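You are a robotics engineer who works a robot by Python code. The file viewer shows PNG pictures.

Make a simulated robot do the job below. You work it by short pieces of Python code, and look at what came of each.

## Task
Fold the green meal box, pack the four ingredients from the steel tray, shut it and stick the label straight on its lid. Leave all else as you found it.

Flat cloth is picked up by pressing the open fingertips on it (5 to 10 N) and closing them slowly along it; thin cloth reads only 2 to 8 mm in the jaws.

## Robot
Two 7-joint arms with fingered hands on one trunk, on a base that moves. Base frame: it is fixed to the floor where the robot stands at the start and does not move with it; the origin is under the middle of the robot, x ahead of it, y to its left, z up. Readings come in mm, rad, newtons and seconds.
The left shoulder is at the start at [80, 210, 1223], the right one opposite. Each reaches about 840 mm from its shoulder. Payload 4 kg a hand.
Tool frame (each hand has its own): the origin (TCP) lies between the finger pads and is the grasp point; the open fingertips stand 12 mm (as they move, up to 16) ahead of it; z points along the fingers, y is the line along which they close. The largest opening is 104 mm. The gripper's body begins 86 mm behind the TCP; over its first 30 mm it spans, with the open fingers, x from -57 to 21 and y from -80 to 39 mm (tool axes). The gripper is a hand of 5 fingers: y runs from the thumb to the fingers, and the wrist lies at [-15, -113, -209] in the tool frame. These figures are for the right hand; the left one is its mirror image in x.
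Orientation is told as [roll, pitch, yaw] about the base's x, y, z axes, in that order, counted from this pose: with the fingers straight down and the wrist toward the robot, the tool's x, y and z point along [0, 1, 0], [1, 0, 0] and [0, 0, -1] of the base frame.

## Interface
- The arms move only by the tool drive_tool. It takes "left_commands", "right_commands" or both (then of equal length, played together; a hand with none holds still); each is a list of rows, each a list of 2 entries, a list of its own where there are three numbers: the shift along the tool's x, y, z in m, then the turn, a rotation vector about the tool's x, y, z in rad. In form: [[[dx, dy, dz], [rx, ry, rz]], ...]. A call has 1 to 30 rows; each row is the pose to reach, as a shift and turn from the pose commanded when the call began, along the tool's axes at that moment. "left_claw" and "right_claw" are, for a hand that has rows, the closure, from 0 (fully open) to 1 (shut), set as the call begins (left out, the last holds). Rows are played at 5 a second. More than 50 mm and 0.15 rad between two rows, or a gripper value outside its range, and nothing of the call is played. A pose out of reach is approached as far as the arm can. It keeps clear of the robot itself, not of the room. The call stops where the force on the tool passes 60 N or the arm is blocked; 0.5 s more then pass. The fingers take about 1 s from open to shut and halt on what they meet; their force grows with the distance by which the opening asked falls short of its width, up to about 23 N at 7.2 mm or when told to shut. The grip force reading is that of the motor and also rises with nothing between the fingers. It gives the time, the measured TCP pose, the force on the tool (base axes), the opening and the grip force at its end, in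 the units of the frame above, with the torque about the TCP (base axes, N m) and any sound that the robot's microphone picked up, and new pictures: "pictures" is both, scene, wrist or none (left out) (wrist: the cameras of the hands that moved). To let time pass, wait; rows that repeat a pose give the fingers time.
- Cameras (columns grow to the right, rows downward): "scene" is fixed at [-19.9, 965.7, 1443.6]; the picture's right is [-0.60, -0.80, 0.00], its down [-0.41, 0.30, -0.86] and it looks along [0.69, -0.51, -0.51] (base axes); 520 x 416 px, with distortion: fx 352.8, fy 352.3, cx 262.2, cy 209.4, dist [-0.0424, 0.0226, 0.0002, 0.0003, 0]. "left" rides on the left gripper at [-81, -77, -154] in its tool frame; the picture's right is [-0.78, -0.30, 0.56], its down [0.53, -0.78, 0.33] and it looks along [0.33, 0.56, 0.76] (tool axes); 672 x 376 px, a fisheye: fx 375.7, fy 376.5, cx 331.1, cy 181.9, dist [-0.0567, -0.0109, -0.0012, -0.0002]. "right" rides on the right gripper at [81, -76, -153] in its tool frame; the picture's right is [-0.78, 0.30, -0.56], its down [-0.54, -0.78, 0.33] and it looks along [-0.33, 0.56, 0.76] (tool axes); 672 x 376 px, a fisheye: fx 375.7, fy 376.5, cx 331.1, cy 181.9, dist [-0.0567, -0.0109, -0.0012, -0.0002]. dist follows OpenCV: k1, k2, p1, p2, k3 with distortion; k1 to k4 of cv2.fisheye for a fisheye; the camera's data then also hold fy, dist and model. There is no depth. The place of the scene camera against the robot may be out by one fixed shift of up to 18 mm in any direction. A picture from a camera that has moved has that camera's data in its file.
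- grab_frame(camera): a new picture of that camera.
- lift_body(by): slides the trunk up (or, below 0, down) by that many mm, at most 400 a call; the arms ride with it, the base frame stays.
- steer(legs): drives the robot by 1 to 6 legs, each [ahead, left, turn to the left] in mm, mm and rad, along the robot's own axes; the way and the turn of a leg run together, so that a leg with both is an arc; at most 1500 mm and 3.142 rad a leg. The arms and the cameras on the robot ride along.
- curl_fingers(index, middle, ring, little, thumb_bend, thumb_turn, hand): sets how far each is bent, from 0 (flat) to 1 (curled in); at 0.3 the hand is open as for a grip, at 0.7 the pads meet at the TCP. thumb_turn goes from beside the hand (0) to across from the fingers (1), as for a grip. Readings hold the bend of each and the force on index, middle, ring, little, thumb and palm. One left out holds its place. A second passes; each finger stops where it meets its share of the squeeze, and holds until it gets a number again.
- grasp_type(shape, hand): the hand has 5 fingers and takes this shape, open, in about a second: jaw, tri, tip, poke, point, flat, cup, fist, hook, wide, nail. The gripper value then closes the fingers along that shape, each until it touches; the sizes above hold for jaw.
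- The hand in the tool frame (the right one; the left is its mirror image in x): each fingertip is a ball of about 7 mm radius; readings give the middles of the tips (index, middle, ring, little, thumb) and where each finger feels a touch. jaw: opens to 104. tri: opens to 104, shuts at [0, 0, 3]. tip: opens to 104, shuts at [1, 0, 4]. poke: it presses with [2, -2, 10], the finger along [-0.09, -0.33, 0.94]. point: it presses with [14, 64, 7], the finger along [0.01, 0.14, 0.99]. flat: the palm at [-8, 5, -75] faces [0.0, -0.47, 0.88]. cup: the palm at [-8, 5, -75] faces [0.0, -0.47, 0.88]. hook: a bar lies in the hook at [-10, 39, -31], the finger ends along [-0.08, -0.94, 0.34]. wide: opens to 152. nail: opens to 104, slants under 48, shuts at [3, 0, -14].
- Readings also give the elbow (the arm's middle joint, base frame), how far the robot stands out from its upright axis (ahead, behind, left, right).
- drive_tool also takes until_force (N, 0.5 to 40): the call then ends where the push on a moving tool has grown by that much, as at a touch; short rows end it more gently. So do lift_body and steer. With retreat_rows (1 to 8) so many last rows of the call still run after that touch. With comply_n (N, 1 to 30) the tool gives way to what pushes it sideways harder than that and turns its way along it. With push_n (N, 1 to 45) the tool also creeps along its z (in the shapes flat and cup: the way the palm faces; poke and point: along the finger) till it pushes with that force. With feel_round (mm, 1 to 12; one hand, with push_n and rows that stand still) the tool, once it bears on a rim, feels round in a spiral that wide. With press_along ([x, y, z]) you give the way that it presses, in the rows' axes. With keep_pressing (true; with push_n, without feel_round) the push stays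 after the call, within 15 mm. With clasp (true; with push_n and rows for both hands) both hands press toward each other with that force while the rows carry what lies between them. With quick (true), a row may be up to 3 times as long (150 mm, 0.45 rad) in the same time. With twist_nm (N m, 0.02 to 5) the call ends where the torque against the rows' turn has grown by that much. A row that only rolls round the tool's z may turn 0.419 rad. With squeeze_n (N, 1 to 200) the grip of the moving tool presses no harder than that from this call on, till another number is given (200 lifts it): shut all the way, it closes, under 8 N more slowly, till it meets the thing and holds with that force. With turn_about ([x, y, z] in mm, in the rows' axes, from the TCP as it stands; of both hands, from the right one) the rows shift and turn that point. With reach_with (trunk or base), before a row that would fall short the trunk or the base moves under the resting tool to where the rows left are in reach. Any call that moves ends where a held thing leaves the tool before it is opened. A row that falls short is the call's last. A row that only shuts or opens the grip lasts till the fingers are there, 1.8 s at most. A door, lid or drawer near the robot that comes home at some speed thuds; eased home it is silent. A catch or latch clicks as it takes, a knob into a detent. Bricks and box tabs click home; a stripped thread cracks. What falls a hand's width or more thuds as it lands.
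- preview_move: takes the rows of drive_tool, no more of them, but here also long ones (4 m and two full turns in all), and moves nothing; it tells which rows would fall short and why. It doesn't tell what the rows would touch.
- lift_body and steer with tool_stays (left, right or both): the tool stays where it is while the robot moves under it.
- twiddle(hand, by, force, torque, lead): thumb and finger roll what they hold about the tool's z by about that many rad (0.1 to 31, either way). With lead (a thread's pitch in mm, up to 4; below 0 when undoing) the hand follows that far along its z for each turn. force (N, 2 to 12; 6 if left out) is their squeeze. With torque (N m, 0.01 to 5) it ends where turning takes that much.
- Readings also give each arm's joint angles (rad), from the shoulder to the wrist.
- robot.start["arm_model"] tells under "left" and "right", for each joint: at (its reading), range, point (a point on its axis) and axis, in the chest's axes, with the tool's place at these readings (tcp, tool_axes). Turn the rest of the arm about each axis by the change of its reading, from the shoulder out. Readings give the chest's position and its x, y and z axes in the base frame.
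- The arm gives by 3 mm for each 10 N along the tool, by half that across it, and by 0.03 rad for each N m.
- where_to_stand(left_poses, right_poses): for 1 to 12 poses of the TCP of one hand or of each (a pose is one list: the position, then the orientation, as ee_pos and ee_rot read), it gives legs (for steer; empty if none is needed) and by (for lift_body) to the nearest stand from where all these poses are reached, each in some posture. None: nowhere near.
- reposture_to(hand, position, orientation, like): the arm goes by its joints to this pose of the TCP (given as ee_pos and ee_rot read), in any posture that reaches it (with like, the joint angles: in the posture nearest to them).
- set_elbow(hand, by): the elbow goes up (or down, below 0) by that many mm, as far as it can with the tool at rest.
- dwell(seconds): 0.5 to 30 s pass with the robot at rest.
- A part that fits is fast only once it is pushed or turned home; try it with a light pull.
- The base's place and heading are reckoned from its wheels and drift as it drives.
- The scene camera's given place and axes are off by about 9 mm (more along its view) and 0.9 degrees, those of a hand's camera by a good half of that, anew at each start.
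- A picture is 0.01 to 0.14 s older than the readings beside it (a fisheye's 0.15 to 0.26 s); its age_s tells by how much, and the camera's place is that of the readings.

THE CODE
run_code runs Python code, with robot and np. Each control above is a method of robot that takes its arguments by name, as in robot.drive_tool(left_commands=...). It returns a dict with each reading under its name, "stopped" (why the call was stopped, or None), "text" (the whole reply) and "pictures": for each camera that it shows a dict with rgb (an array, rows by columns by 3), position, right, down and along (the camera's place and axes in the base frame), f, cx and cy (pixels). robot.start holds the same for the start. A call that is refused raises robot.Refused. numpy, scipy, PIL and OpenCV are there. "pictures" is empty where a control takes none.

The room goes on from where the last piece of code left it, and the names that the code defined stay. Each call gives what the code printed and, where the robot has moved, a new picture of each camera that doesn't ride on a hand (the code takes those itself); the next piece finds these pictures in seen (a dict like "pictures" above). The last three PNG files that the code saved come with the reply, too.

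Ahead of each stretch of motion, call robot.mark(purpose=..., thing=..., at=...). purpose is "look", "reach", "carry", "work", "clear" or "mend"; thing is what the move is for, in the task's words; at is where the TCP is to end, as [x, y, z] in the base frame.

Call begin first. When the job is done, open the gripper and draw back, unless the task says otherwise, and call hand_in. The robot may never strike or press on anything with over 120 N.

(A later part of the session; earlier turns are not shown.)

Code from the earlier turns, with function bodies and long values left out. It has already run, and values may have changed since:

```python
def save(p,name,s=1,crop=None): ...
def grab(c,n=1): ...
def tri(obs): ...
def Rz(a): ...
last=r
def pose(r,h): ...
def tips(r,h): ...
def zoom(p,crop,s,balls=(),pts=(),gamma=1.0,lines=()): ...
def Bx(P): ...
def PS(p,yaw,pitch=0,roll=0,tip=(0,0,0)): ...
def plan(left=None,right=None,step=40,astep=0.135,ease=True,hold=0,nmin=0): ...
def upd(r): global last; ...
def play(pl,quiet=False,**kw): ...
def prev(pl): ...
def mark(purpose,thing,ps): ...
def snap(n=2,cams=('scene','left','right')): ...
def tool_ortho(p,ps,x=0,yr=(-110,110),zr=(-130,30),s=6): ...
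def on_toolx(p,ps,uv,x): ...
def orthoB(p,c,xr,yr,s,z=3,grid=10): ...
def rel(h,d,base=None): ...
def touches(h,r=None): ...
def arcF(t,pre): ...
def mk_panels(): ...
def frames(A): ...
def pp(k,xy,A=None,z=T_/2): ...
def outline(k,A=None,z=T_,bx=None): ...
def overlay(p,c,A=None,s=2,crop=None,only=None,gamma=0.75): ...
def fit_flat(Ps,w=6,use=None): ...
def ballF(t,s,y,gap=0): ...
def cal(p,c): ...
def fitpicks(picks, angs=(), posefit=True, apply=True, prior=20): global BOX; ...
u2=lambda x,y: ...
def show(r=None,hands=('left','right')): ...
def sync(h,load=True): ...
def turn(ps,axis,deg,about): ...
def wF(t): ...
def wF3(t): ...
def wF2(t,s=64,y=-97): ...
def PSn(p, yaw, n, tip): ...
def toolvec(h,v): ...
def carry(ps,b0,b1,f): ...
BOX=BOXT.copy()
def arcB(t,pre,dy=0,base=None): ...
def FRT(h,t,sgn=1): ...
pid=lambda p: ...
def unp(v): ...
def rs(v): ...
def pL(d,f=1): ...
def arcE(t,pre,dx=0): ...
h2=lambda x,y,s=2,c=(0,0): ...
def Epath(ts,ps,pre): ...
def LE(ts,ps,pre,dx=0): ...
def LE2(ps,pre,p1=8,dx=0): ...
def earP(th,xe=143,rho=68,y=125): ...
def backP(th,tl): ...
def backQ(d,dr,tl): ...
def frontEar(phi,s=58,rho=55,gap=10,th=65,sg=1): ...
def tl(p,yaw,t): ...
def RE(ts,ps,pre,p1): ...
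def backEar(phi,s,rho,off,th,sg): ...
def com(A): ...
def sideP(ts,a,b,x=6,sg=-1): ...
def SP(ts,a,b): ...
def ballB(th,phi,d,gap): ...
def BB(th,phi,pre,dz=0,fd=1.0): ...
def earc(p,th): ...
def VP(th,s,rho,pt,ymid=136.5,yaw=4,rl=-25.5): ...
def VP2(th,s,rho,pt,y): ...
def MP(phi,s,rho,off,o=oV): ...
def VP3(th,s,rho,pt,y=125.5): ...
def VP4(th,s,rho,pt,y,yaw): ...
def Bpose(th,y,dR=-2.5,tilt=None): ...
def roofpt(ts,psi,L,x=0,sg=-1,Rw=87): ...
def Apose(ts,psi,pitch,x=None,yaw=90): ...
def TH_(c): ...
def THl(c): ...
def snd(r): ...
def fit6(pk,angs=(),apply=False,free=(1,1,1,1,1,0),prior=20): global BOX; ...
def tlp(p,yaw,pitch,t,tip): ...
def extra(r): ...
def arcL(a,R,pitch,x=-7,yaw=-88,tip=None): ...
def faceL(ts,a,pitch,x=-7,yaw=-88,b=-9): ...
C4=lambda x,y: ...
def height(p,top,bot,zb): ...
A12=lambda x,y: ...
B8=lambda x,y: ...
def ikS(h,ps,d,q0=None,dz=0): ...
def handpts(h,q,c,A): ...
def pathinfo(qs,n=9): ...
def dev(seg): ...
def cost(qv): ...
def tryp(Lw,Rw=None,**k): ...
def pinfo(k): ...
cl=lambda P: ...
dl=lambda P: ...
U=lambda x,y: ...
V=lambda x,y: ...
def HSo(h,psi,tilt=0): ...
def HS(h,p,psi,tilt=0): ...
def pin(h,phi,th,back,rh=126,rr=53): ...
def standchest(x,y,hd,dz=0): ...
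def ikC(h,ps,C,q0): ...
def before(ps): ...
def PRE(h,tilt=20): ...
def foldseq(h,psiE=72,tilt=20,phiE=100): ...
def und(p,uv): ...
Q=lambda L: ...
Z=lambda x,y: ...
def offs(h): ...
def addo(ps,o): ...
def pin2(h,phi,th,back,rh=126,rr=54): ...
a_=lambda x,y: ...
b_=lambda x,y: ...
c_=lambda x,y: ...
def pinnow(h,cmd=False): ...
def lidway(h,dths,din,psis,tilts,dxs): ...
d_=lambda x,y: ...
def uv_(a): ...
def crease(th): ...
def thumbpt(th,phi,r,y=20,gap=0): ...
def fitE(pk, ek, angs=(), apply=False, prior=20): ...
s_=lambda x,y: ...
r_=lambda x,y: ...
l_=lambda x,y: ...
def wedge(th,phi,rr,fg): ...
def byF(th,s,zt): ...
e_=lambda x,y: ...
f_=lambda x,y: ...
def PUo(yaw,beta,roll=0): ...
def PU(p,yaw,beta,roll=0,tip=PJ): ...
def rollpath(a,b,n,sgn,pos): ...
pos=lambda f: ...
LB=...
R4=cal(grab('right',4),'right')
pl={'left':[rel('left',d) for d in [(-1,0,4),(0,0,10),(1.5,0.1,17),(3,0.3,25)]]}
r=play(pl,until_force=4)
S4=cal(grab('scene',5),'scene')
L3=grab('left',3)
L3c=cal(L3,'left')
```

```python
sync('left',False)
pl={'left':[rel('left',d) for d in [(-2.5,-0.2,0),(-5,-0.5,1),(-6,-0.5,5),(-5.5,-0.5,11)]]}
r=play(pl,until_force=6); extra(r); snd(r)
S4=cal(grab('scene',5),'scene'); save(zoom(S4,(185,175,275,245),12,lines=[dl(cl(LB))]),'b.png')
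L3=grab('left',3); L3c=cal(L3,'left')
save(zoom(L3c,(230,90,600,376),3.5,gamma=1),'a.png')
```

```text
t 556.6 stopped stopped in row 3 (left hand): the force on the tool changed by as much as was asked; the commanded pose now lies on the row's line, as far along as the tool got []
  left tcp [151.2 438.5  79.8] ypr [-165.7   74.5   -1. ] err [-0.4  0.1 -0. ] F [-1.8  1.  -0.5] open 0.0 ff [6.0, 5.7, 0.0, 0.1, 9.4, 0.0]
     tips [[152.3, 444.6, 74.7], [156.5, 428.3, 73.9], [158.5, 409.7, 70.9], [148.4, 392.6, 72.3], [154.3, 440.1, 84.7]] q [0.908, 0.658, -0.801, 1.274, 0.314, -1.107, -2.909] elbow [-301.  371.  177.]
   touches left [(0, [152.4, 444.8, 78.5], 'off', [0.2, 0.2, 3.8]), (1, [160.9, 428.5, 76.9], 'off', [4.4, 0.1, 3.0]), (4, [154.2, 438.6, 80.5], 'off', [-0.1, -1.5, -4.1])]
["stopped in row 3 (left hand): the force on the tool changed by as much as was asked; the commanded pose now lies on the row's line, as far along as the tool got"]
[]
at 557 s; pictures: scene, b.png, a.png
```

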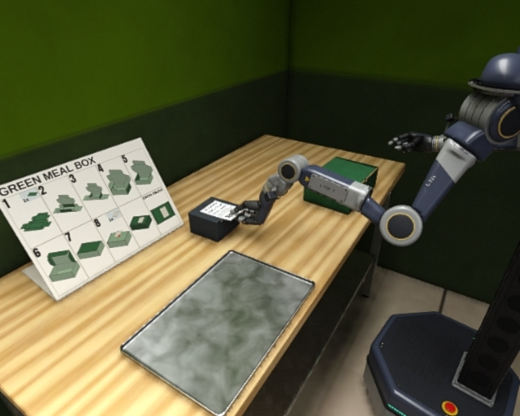

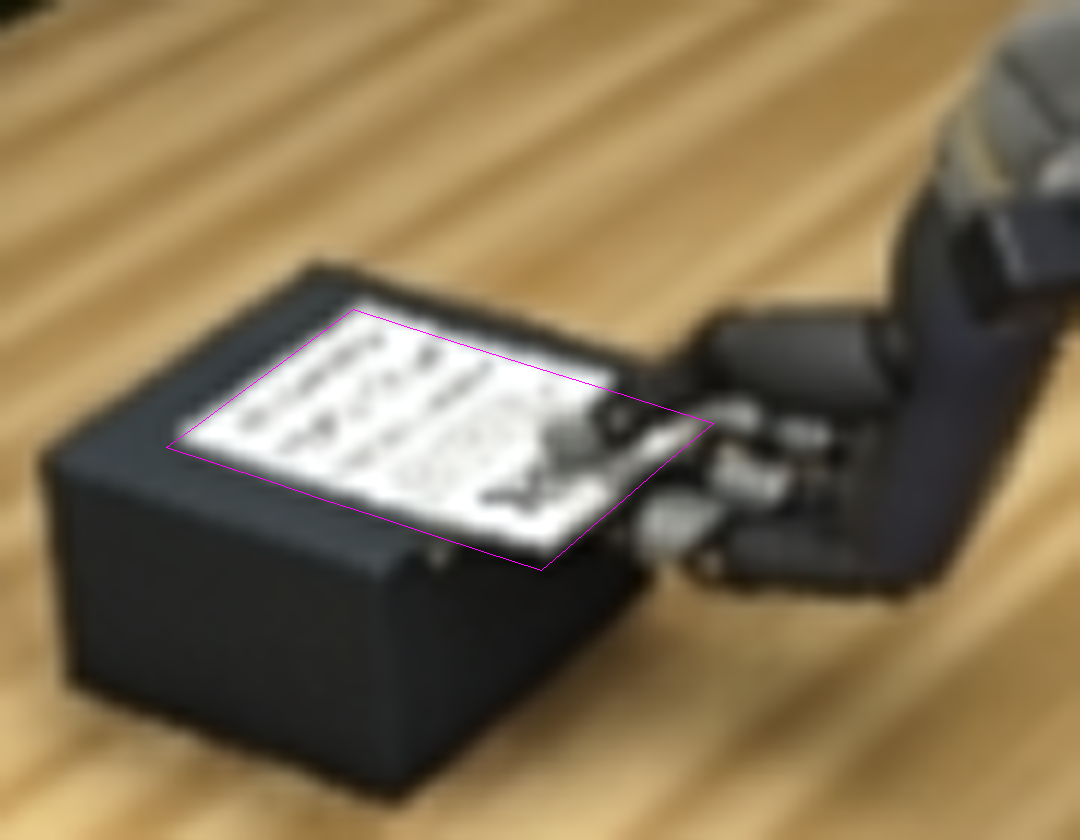

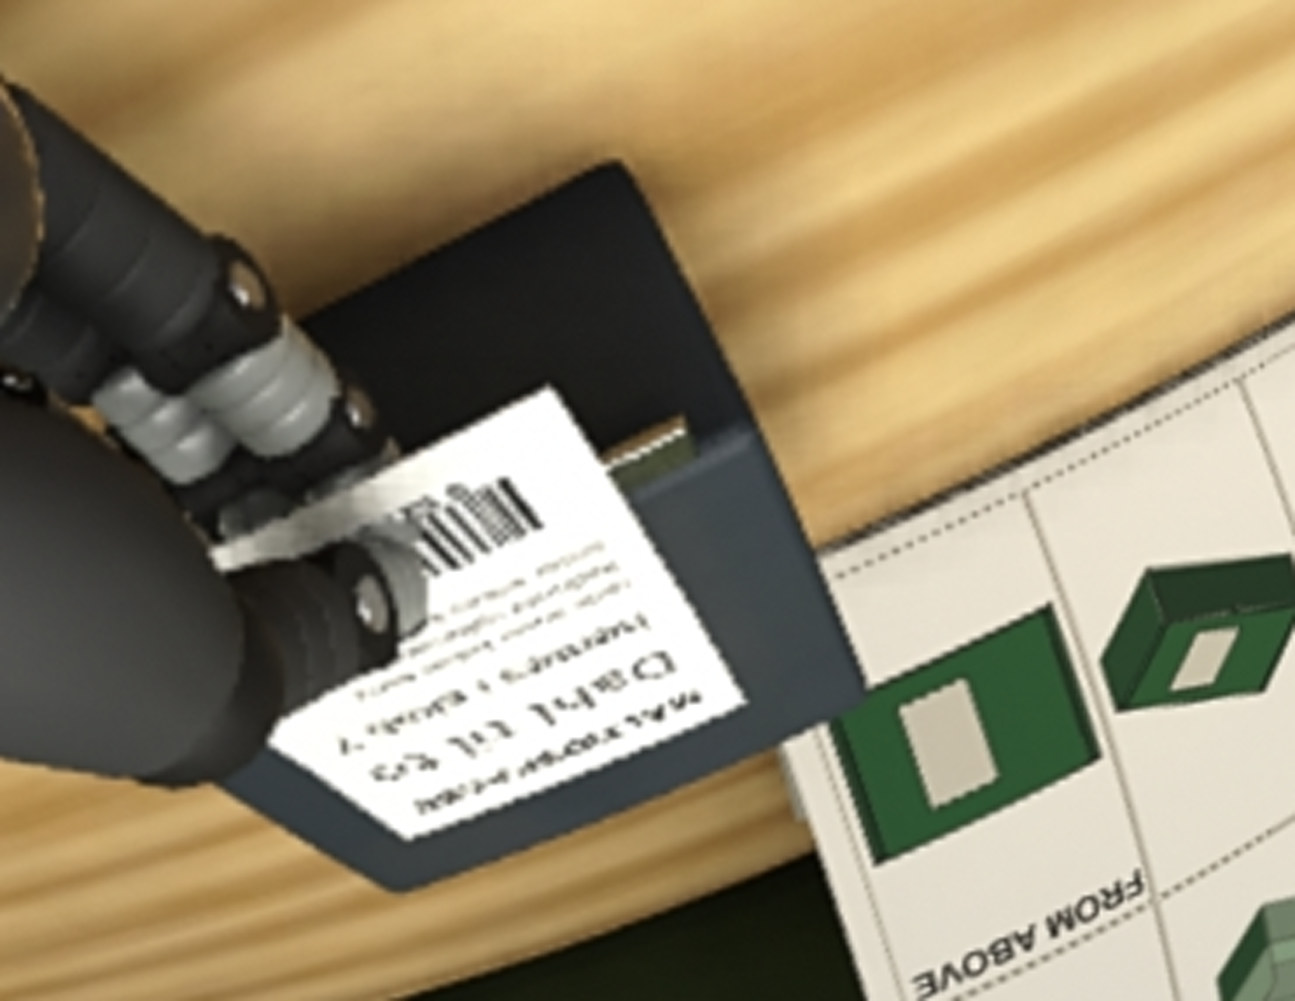

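```python
sync('left',False)
pl={'left':[rel('left',d) for d in [(-4,-0.3,1),(-9,-0.8,4),(-14,-1.2,10),(-18,-1.6,19),(-21,-2,30)]]}
r=play(pl,until_force=7); extra(r); snd(r)
S4=cal(grab('scene',5),'scene'); save(zoom(S4,(185,170,285,245),11,lines=[dl(cl(LB))]),'b.png')
L3=grab('left',3); L3c=cal(L3,'left')
save(zoom(L3c,(230,90,600,376),3.5,gamma=1),'a.png')
```

```text
t 558.8 stopped None []
  left tcp [129.7 437.  109.3] ypr [-165.6   74.5   -0.9] err [-0.5  0.6 -0.5] F [-0.   1.3 -0.3] open 0.0 ff [5.7, 3.2, 0.0, 0.0, 8.9, 0.0]
     tips [[130.7, 443.1, 104.2], [136.4, 428.5, 103.1], [137.0, 408.3, 100.4], [125.8, 390.9, 94.3], [132.8, 438.7, 114.2]] q [1.002, 0.661, -0.869, 1.421, 0.344, -1.211, -2.885] elbow [-317.  383.  176.]
   touches left [(0, [130.6, 443.5, 108.7], 'off', [-0.1, 0.4, 4.5]), (1, [136.2, 427.7, 108.4], 'off', [-0.2, -0.8, 5.3]), (4, [132.0, 437.2, 108.6], 'off', [-0.8, -1.4, -5.6])]
[]
[]
at 559 s; pictures: scene, b.png, a.png
```

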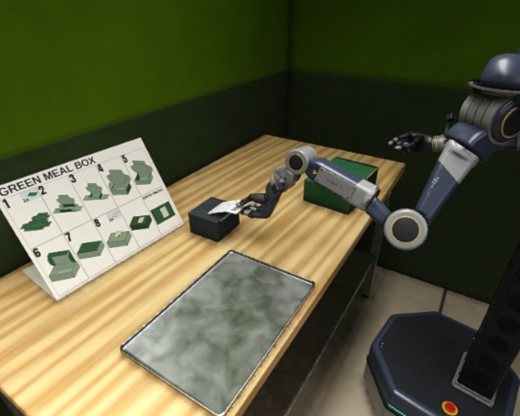

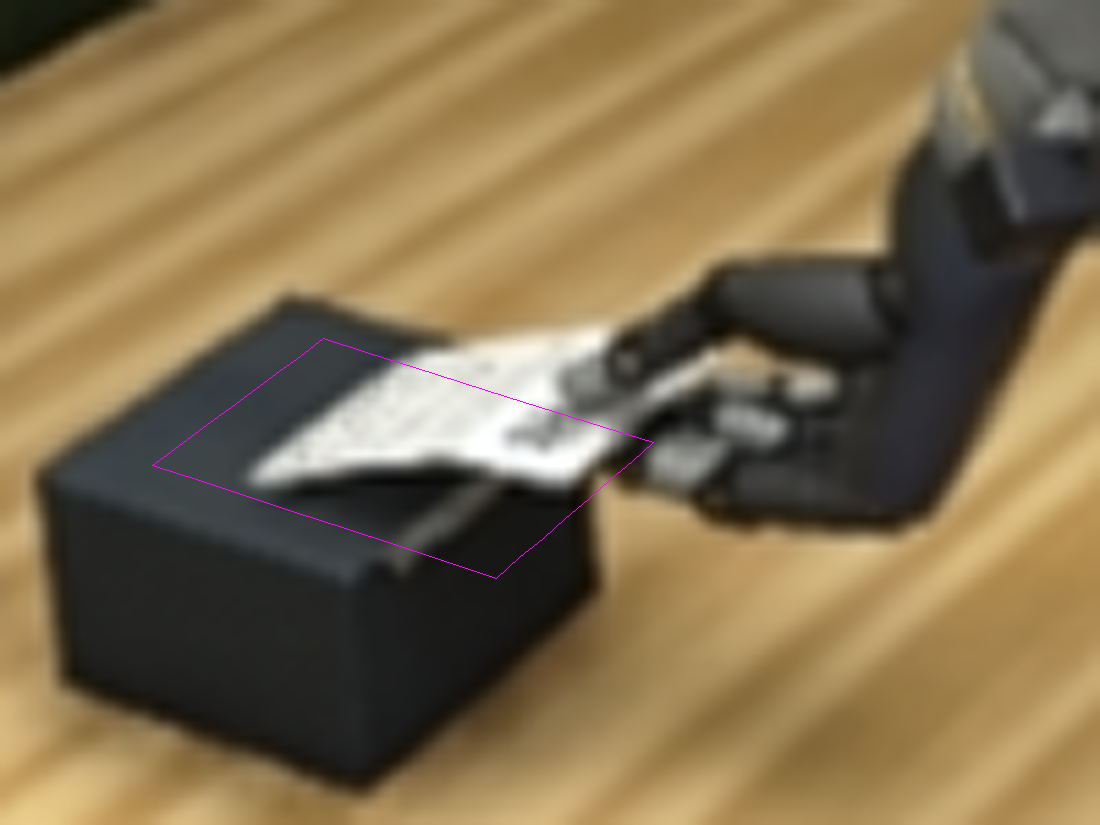

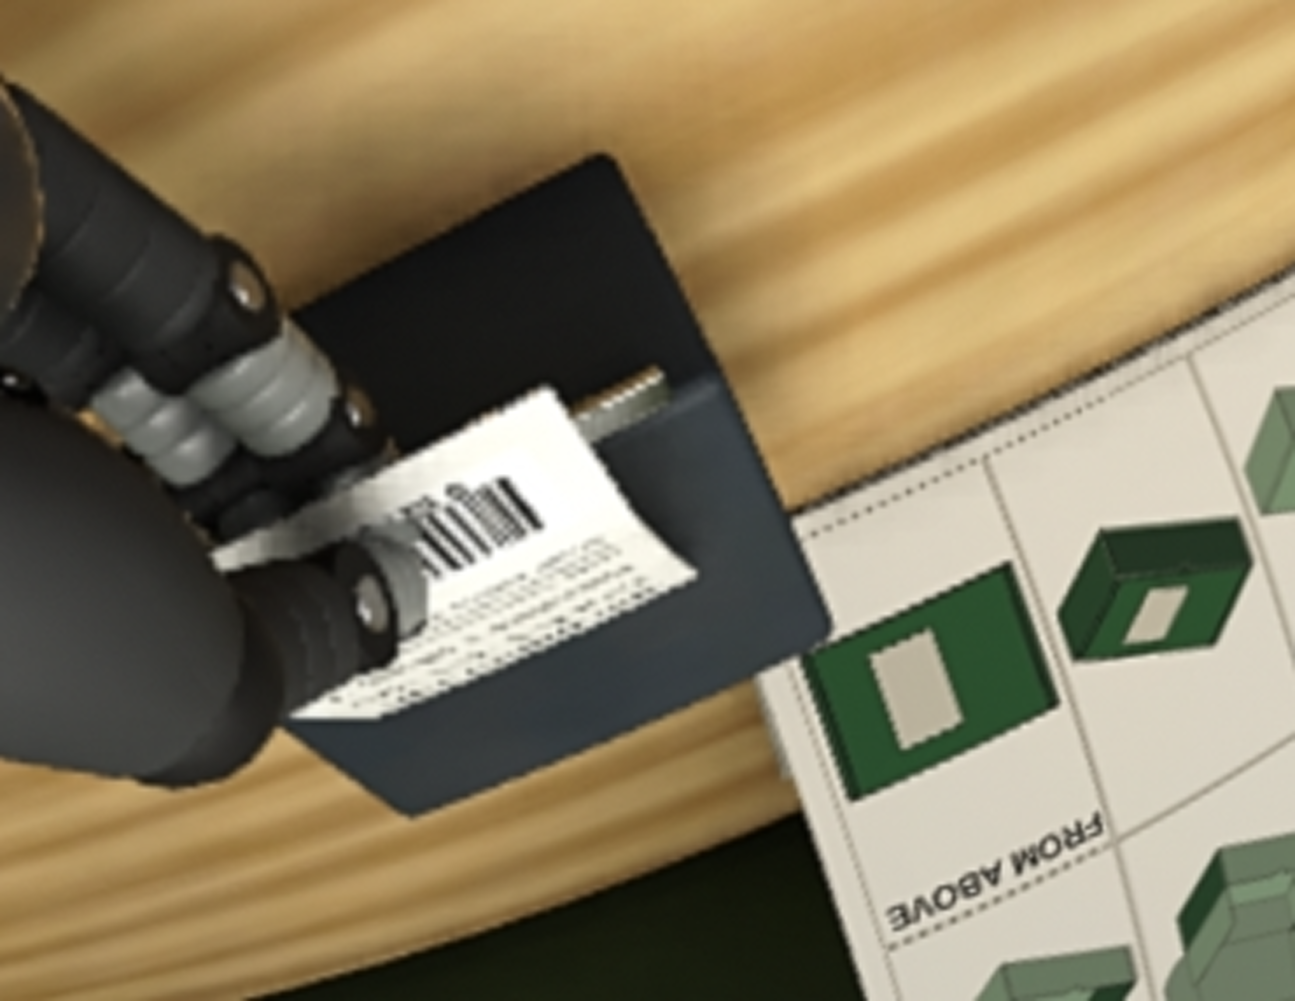

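```python
PJ=(np.array(last['left_fingertips'])[4]+np.array(last['left_fingertips'])[[0,1]].mean(0))/2; print(PJ)
YL=14.4-5.3
def PL(p,beta,yaw=None,roll=0): return PU(p,YL if yaw is None else yaw,beta,roll,tip=PJ)
print(Bx(pose(last,'left')[0]+pose(last,'left')[1]@PJ), (Rz(-BOX[3])@pose(last,'left')[1]).round(3))
H1=PL((-38,-16,200),14)
Lw=[PL((110,430,150),15,14),PL((60,370,195),14,13),PL((-20,150,208),14,10),H1]
pl=plan(left=Lw,step=34); r=prev(pl)
if r['text'].startswith('every'):
    mark('carry','label',PL((-40,-16,110),22))
    k=7
    r=play({'left':pl['left'][:k]}); extra(r)
    S4=cal(grab('scene',4),'scene'); save(zoom(S4,(200,130,320,230),9),'b.png')
    L3=grab('left',3); L3c=cal(L3,'left'); save(zoom(L3c,(230,90,600,376),3.5,gamma=1),'a.png')
    rest=pl['left'][k:]
```

```text
[ 0.7  -0.55  3.4 ]
[133.16 437.26 108.92] [[ 0.26 -0.26  0.93]
 [-0.96 -0.07  0.26]
 [-0.   -0.96 -0.27]]
17 rows: every row is in reach
t 561.3 stopped None []
  left tcp [ 20.3 300.9 200.8] ypr [-167.9   75.9    0.3] err [-0.8  2.8 -2.2] F [-0.7 -0.1  1.3] open 0.0 ff [5.6, 3.1, 0.1, 0.0, 9.0, 0.0]
     tips [[21.9, 307.0, 195.8], [26.6, 292.0, 194.8], [26.1, 271.8, 192.1], [14.0, 255.2, 185.7], [23.4, 302.4, 205.7]] q [1.035, 0.546, -1.075, 2.084, 0.215, -1.691, -2.616] elbow [-339.  366.  160.]
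   touches left [(0, [22.3, 307.5, 200.1], 'off', [0.5, 0.5, 4.3]), (1, [26.5, 291.2, 199.4], 'off', [-0.1, -0.8, 4.6]), (4, [22.2, 302.5, 201.3], 'off', [-1.2, 0.1, -4.5])]
[]
at 561 s; pictures: scene, b.png, a.png
```

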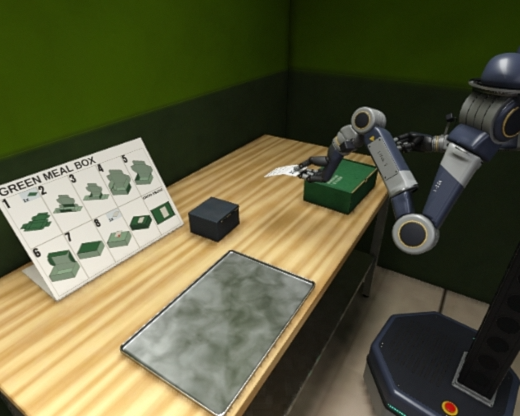

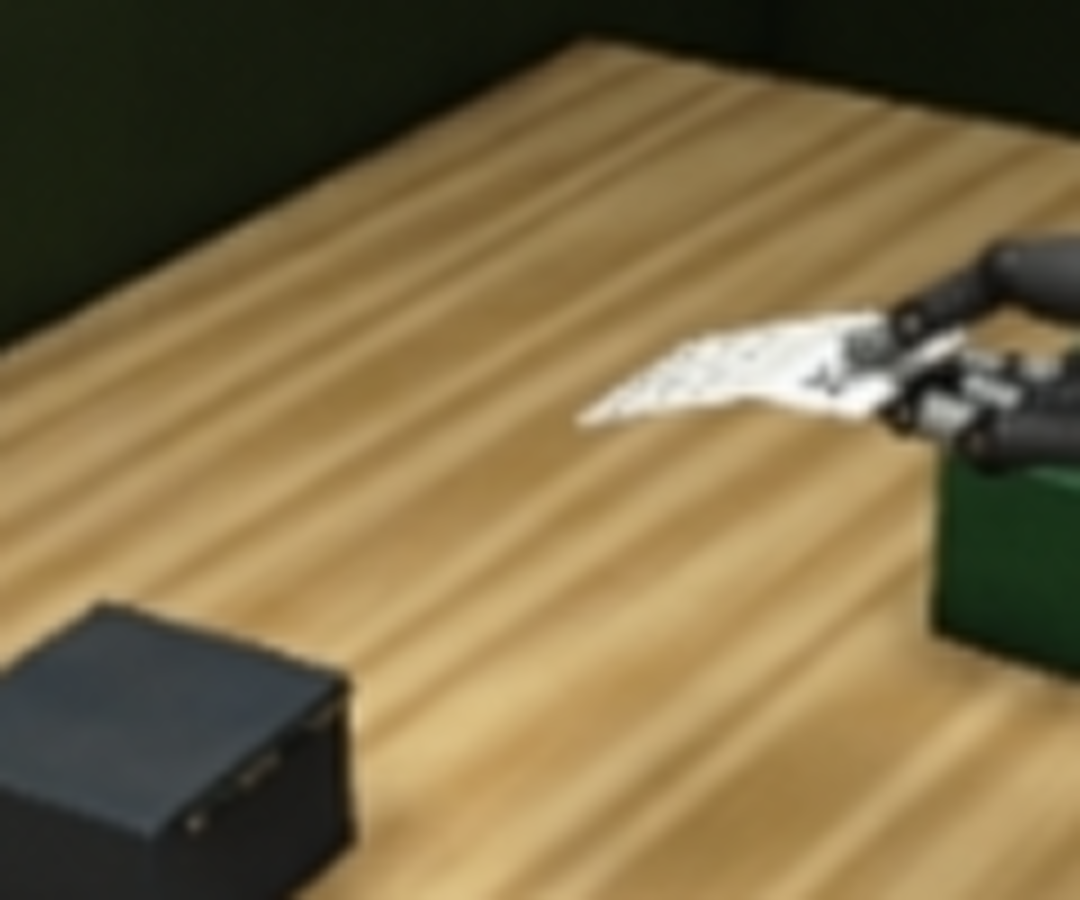

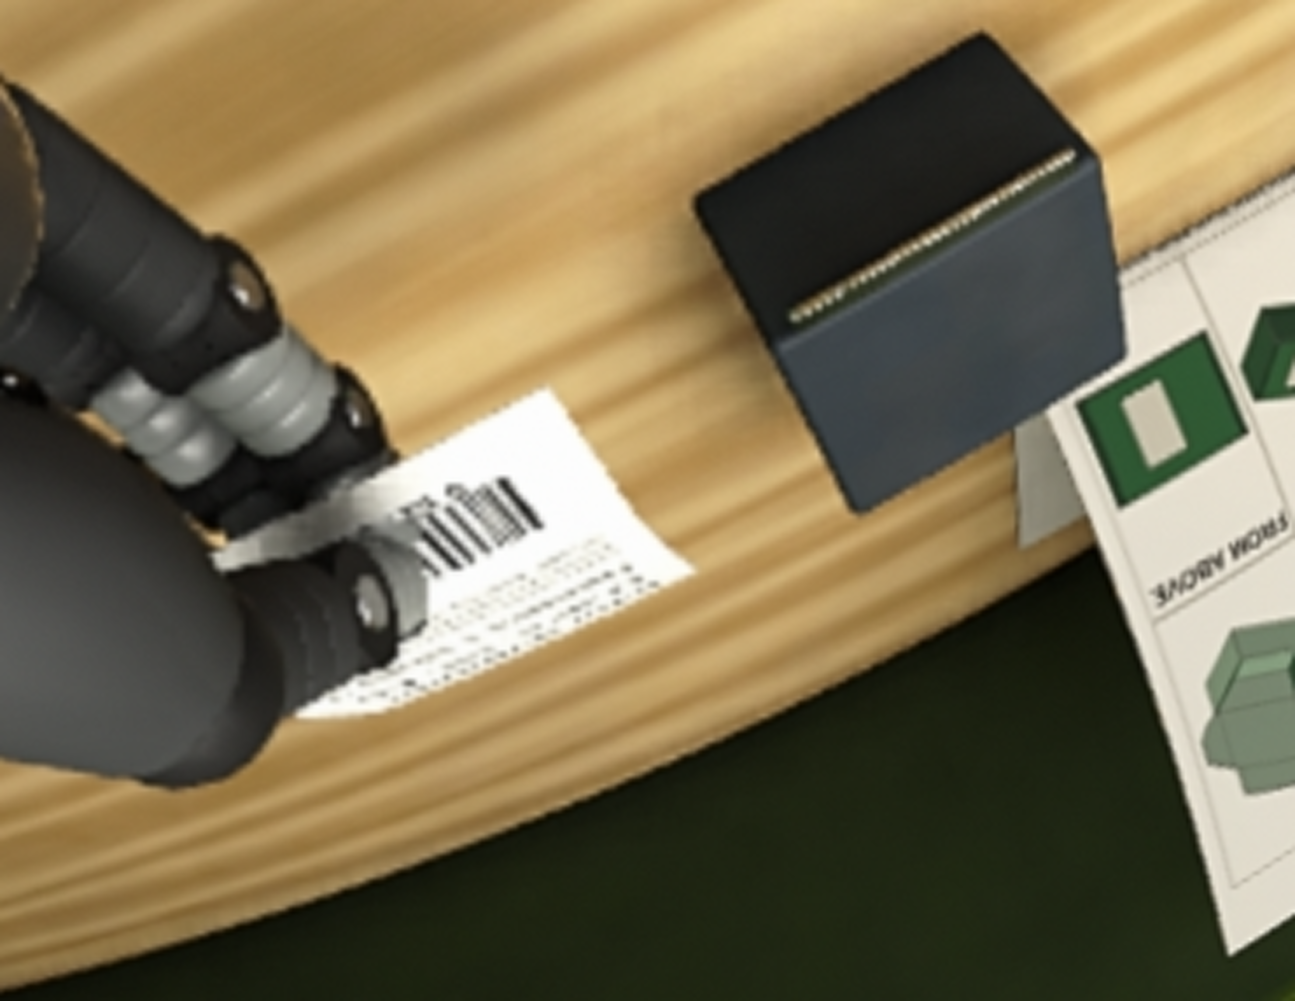

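```python
S4=cal(grab('scene',10),'scene'); L3=grab('left',6); L3c=cal(L3,'left')
g_=lambda x,y:h2(x,y,3.5,(230,90)); k_=lambda x,y:h2(x,y,9,(200,130))
p,R=pose(last,'left'); LT={}
for k,(u,v) in {'nl':((549,388),(858,418)),'fl':((697,573),(575,424)),'fr':((385,712),(695,340))}.items():
    X,e=tri([(L3c,g_(*u)),(S4,k_(*v))]); LT[k]=R.T@(X-p); print(k,Bx(X).round(1),e,LT[k].round(1))
print(np.linalg.norm(LT['fl']-LT['fr']),np.linalg.norm(LT['fl']-LT['nl']))
print('pinch',Bx(p+R@PJ).round(1))
save(zoom(S4,(255,155,325,190),16),'b.png')
# right hand: ready pose over the lid, preview
print(last['right_joint angles'])
```

```text
nl [  5.2 337.7 202.6] [0.2, 0.2] [-39.    0.   -7.5]
fl [111.3 340.4 172.2] [0.2, 0.2] [-20.    4.  101.1]
fr [111.  268.3 175.3] [1.0, 1.0] [50.4  4.8 85.8]
72.12395953899602 110.39871407198765
pinch [ 23.8 301.  200.5]
[-0.798, -0.829, 0.672, 2.044, -0.578, 0.009, 2.47]
at 561 s; pictures: b.png
```

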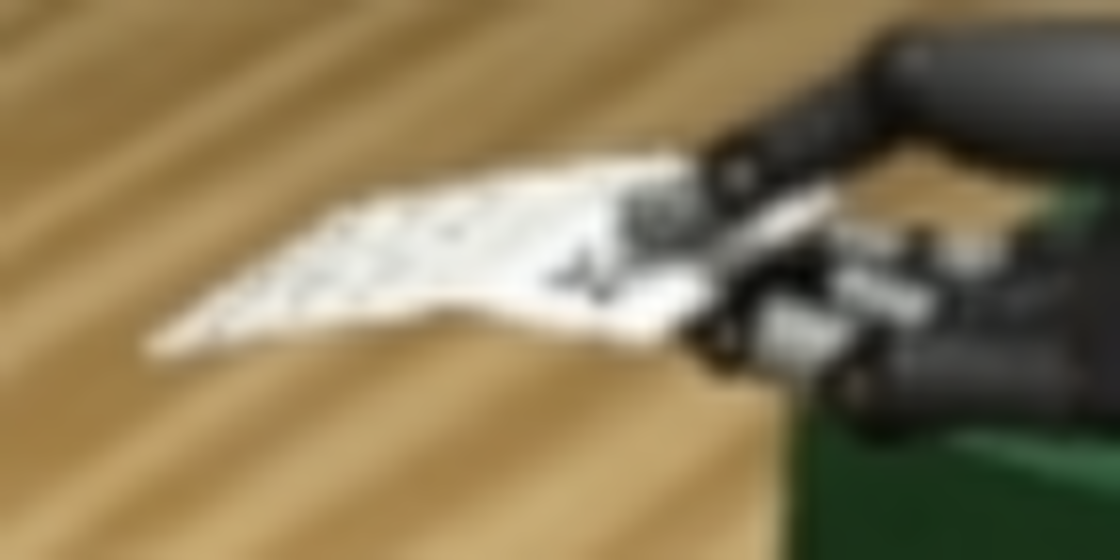

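```python
mark('reach','label, to press it on',PS((35,-150,140),90,-28))
r=upd(robot.grasp_type(shape='flat',hand='right')); print(r['right_fingertips'],r['right_bend'])
ft=np.array(r['right_fingertips']); nP=np.array([0,-0.47,0.88]); nP/=np.linalg.norm(nP); dP=np.array([0,0.88,0.47]); dP/=np.linalg.norm(dP); PALM=np.array([-8,5,-75.])
print('tips along normal',((ft-PALM)@nP).round(1),'along fingers',((ft-PALM)@dP).round(1))
R4=cal(grab('right',3),'right'); save(zoom(R4,(0,0,672,376),2,balls=tips(last,'right')),'a.png')
S4=cal(grab('scene',4),'scene'); save(zoom(S4,(370,100,470,180),10),'b.png')
```

```text
[[11.3, 91.8, -19.4], [-11.3, 99.7, -12.8], [-32.8, 90.2, -16.6], [-52.6, 68.0, -29.5], [45.2, 54.6, -45.5]] [0.04, 0.04, 0.07, 0.14, 0.33, 0.07]
tips along normal [ 8.2 10.3 11.4 10.5  2.7] along fingers [102.8 112.8 102.7  77.   57.6]
at 562 s; pictures: scene, a.png, b.png
```

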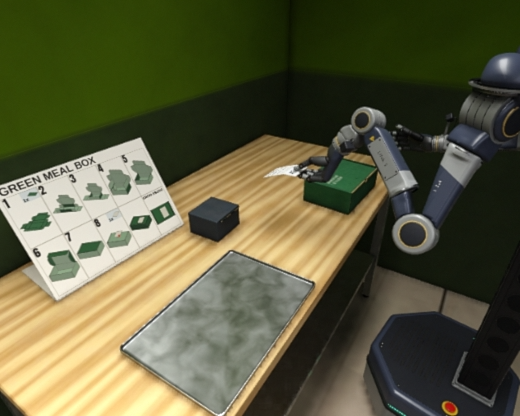

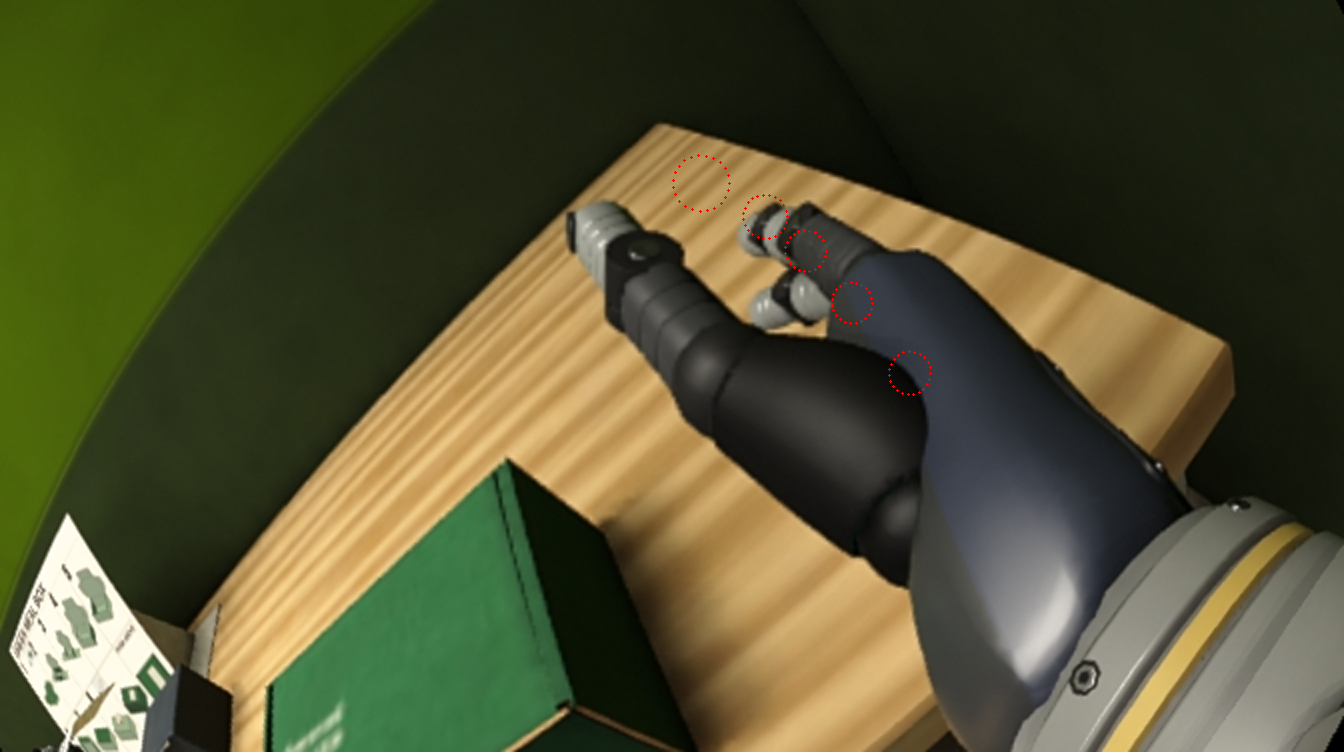

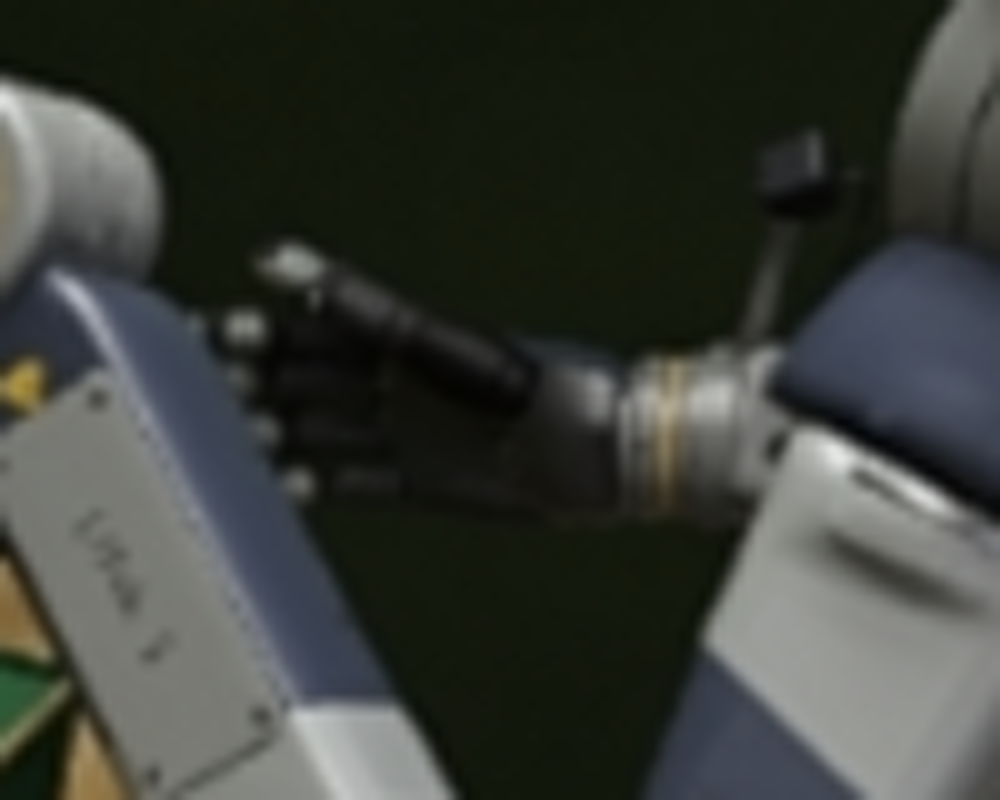

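```python
S=snap(3)
save(overlay(S['scene'],'scene',s=3,crop=(200,60,480,300),only=['lid','front']),'a.png')
save(S['left'],'b.png',2); save(overlay(S['right'],'right',only=['lid','front']),'c.png')
show()
print(rest.keys() if hasattr(rest,'keys') else type(rest), [len(v) for v in rest.values()] if hasattr(rest,'values') else len(rest))
```

```text
t 562.2 stopped None []
  left tcp [ 20.4 300.9 200.7] ypr [-167.9   75.9    0.2] err [-0.7  2.8 -2.3] F [1.1 0.2 0.3] open 0.0 ff [5.8, 3.1, 0.0, 0.0, 9.0, 0.0]
     tips [[22.0, 307.0, 195.7], [26.7, 292.0, 194.7], [26.2, 271.8, 191.9], [14.2, 255.1, 185.6], [23.5, 302.4, 205.6]] q [1.035, 0.546, -1.075, 2.084, 0.213, -1.691, -2.616] elbow [-339.  366.  160.]
   touches left [(0, [21.9, 307.4, 199.8], 'off', [-0.1, 0.4, 4.1]), (1, [26.0, 290.3, 199.4], 'off', [-0.8, -1.7, 4.7]), (4, [23.2, 301.6, 200.7], 'off', [-0.3, -0.8, -4.9])]
  right tcp [-106.9 -218.7  144.6] ypr [-45.   -0.3  75. ] err [-0.5  0.8 -2.8] F [-0.1 -1.1  0.2] open 96.4 ff [0.1, 0.1, 0.0, 0.1, 0.0, 0.0]
     tips [[-53.1, -294.7, 161.0], [-47.1, -300.0, 137.5], [-60.3, -299.9, 117.7], [-88.4, -296.7, 101.8], [-91.2, -279.9, 200.3]] q [-0.798, -0.829, 0.672, 2.044, -0.578, 0.009, 2.47] elbow [-629. -325.  233.]
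<class 'list'> 10
at 562 s; pictures: a.png, b.png, c.png
```

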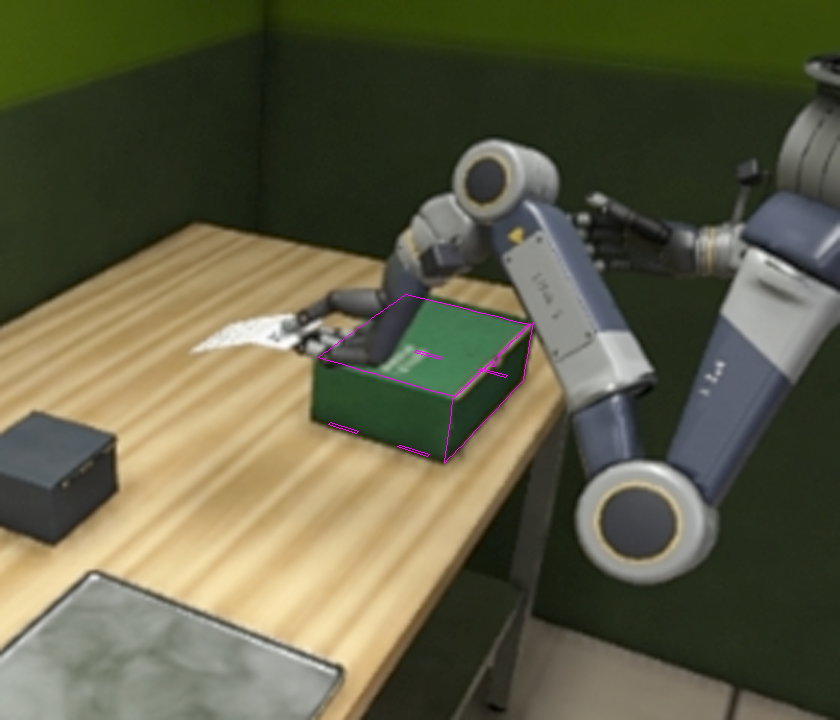

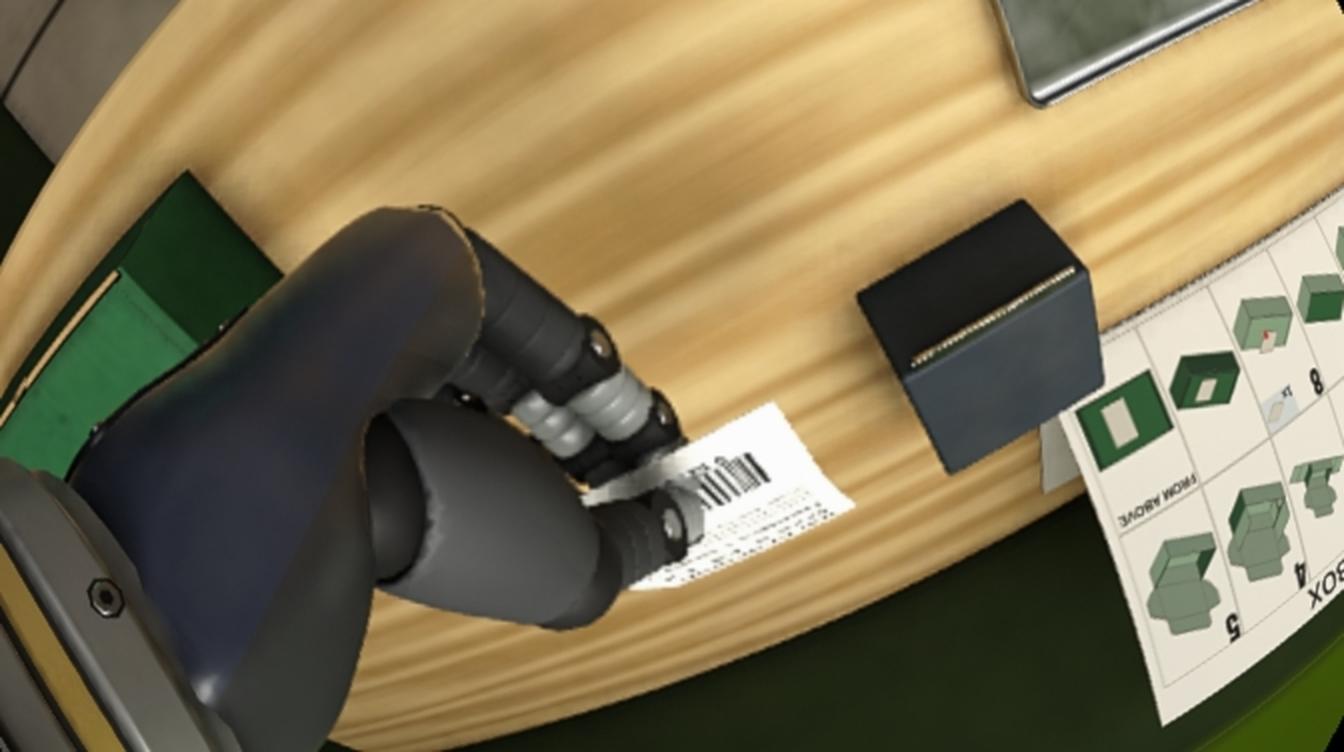

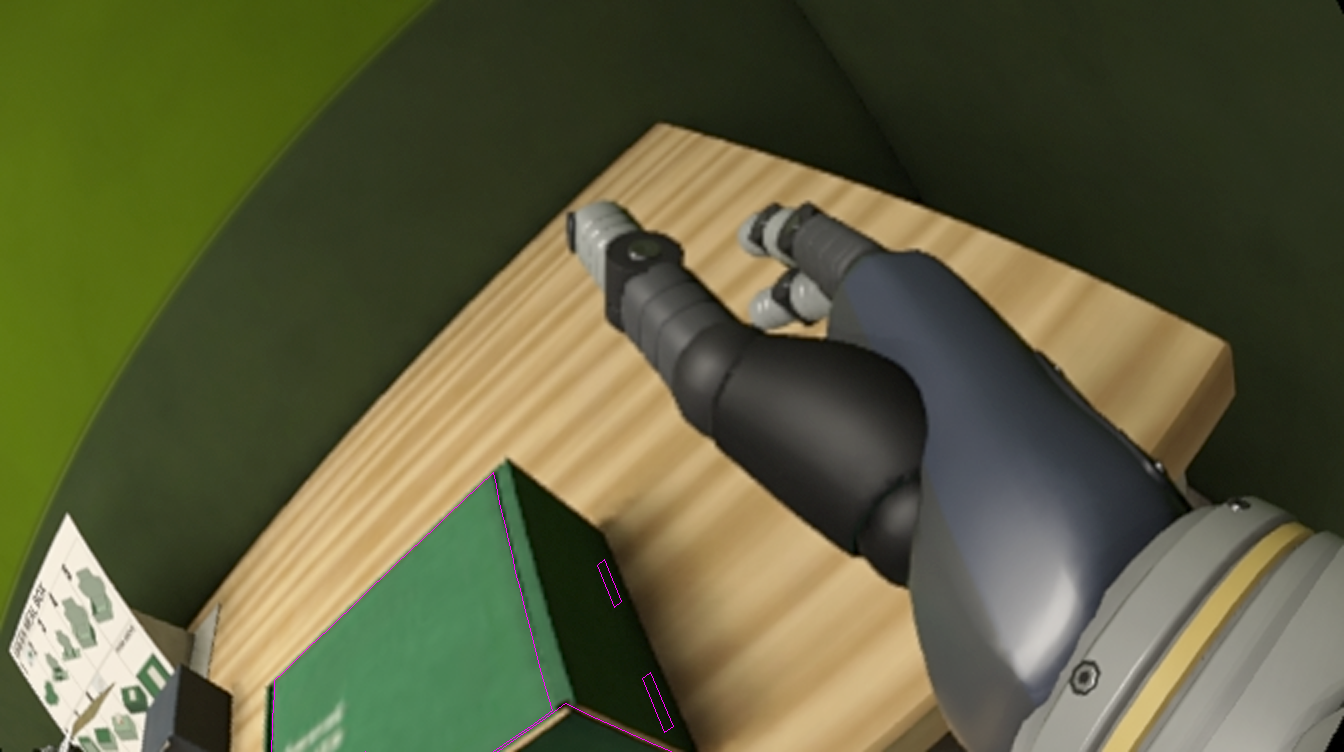

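```python
L8=grab('left',8)
im=zoom(L8,(520,100,672,376),5)
save(np.ascontiguousarray(np.rot90(im,2)),'a.png')
save(zoom(L8,(260,170,460,320),6),'b.png')
Sc=grab('scene',8)
save(zoom(Sc,(250,140,390,220),8),'c.png')
```

```text
at 562 s; pictures: a.png, b.png, c.png
```

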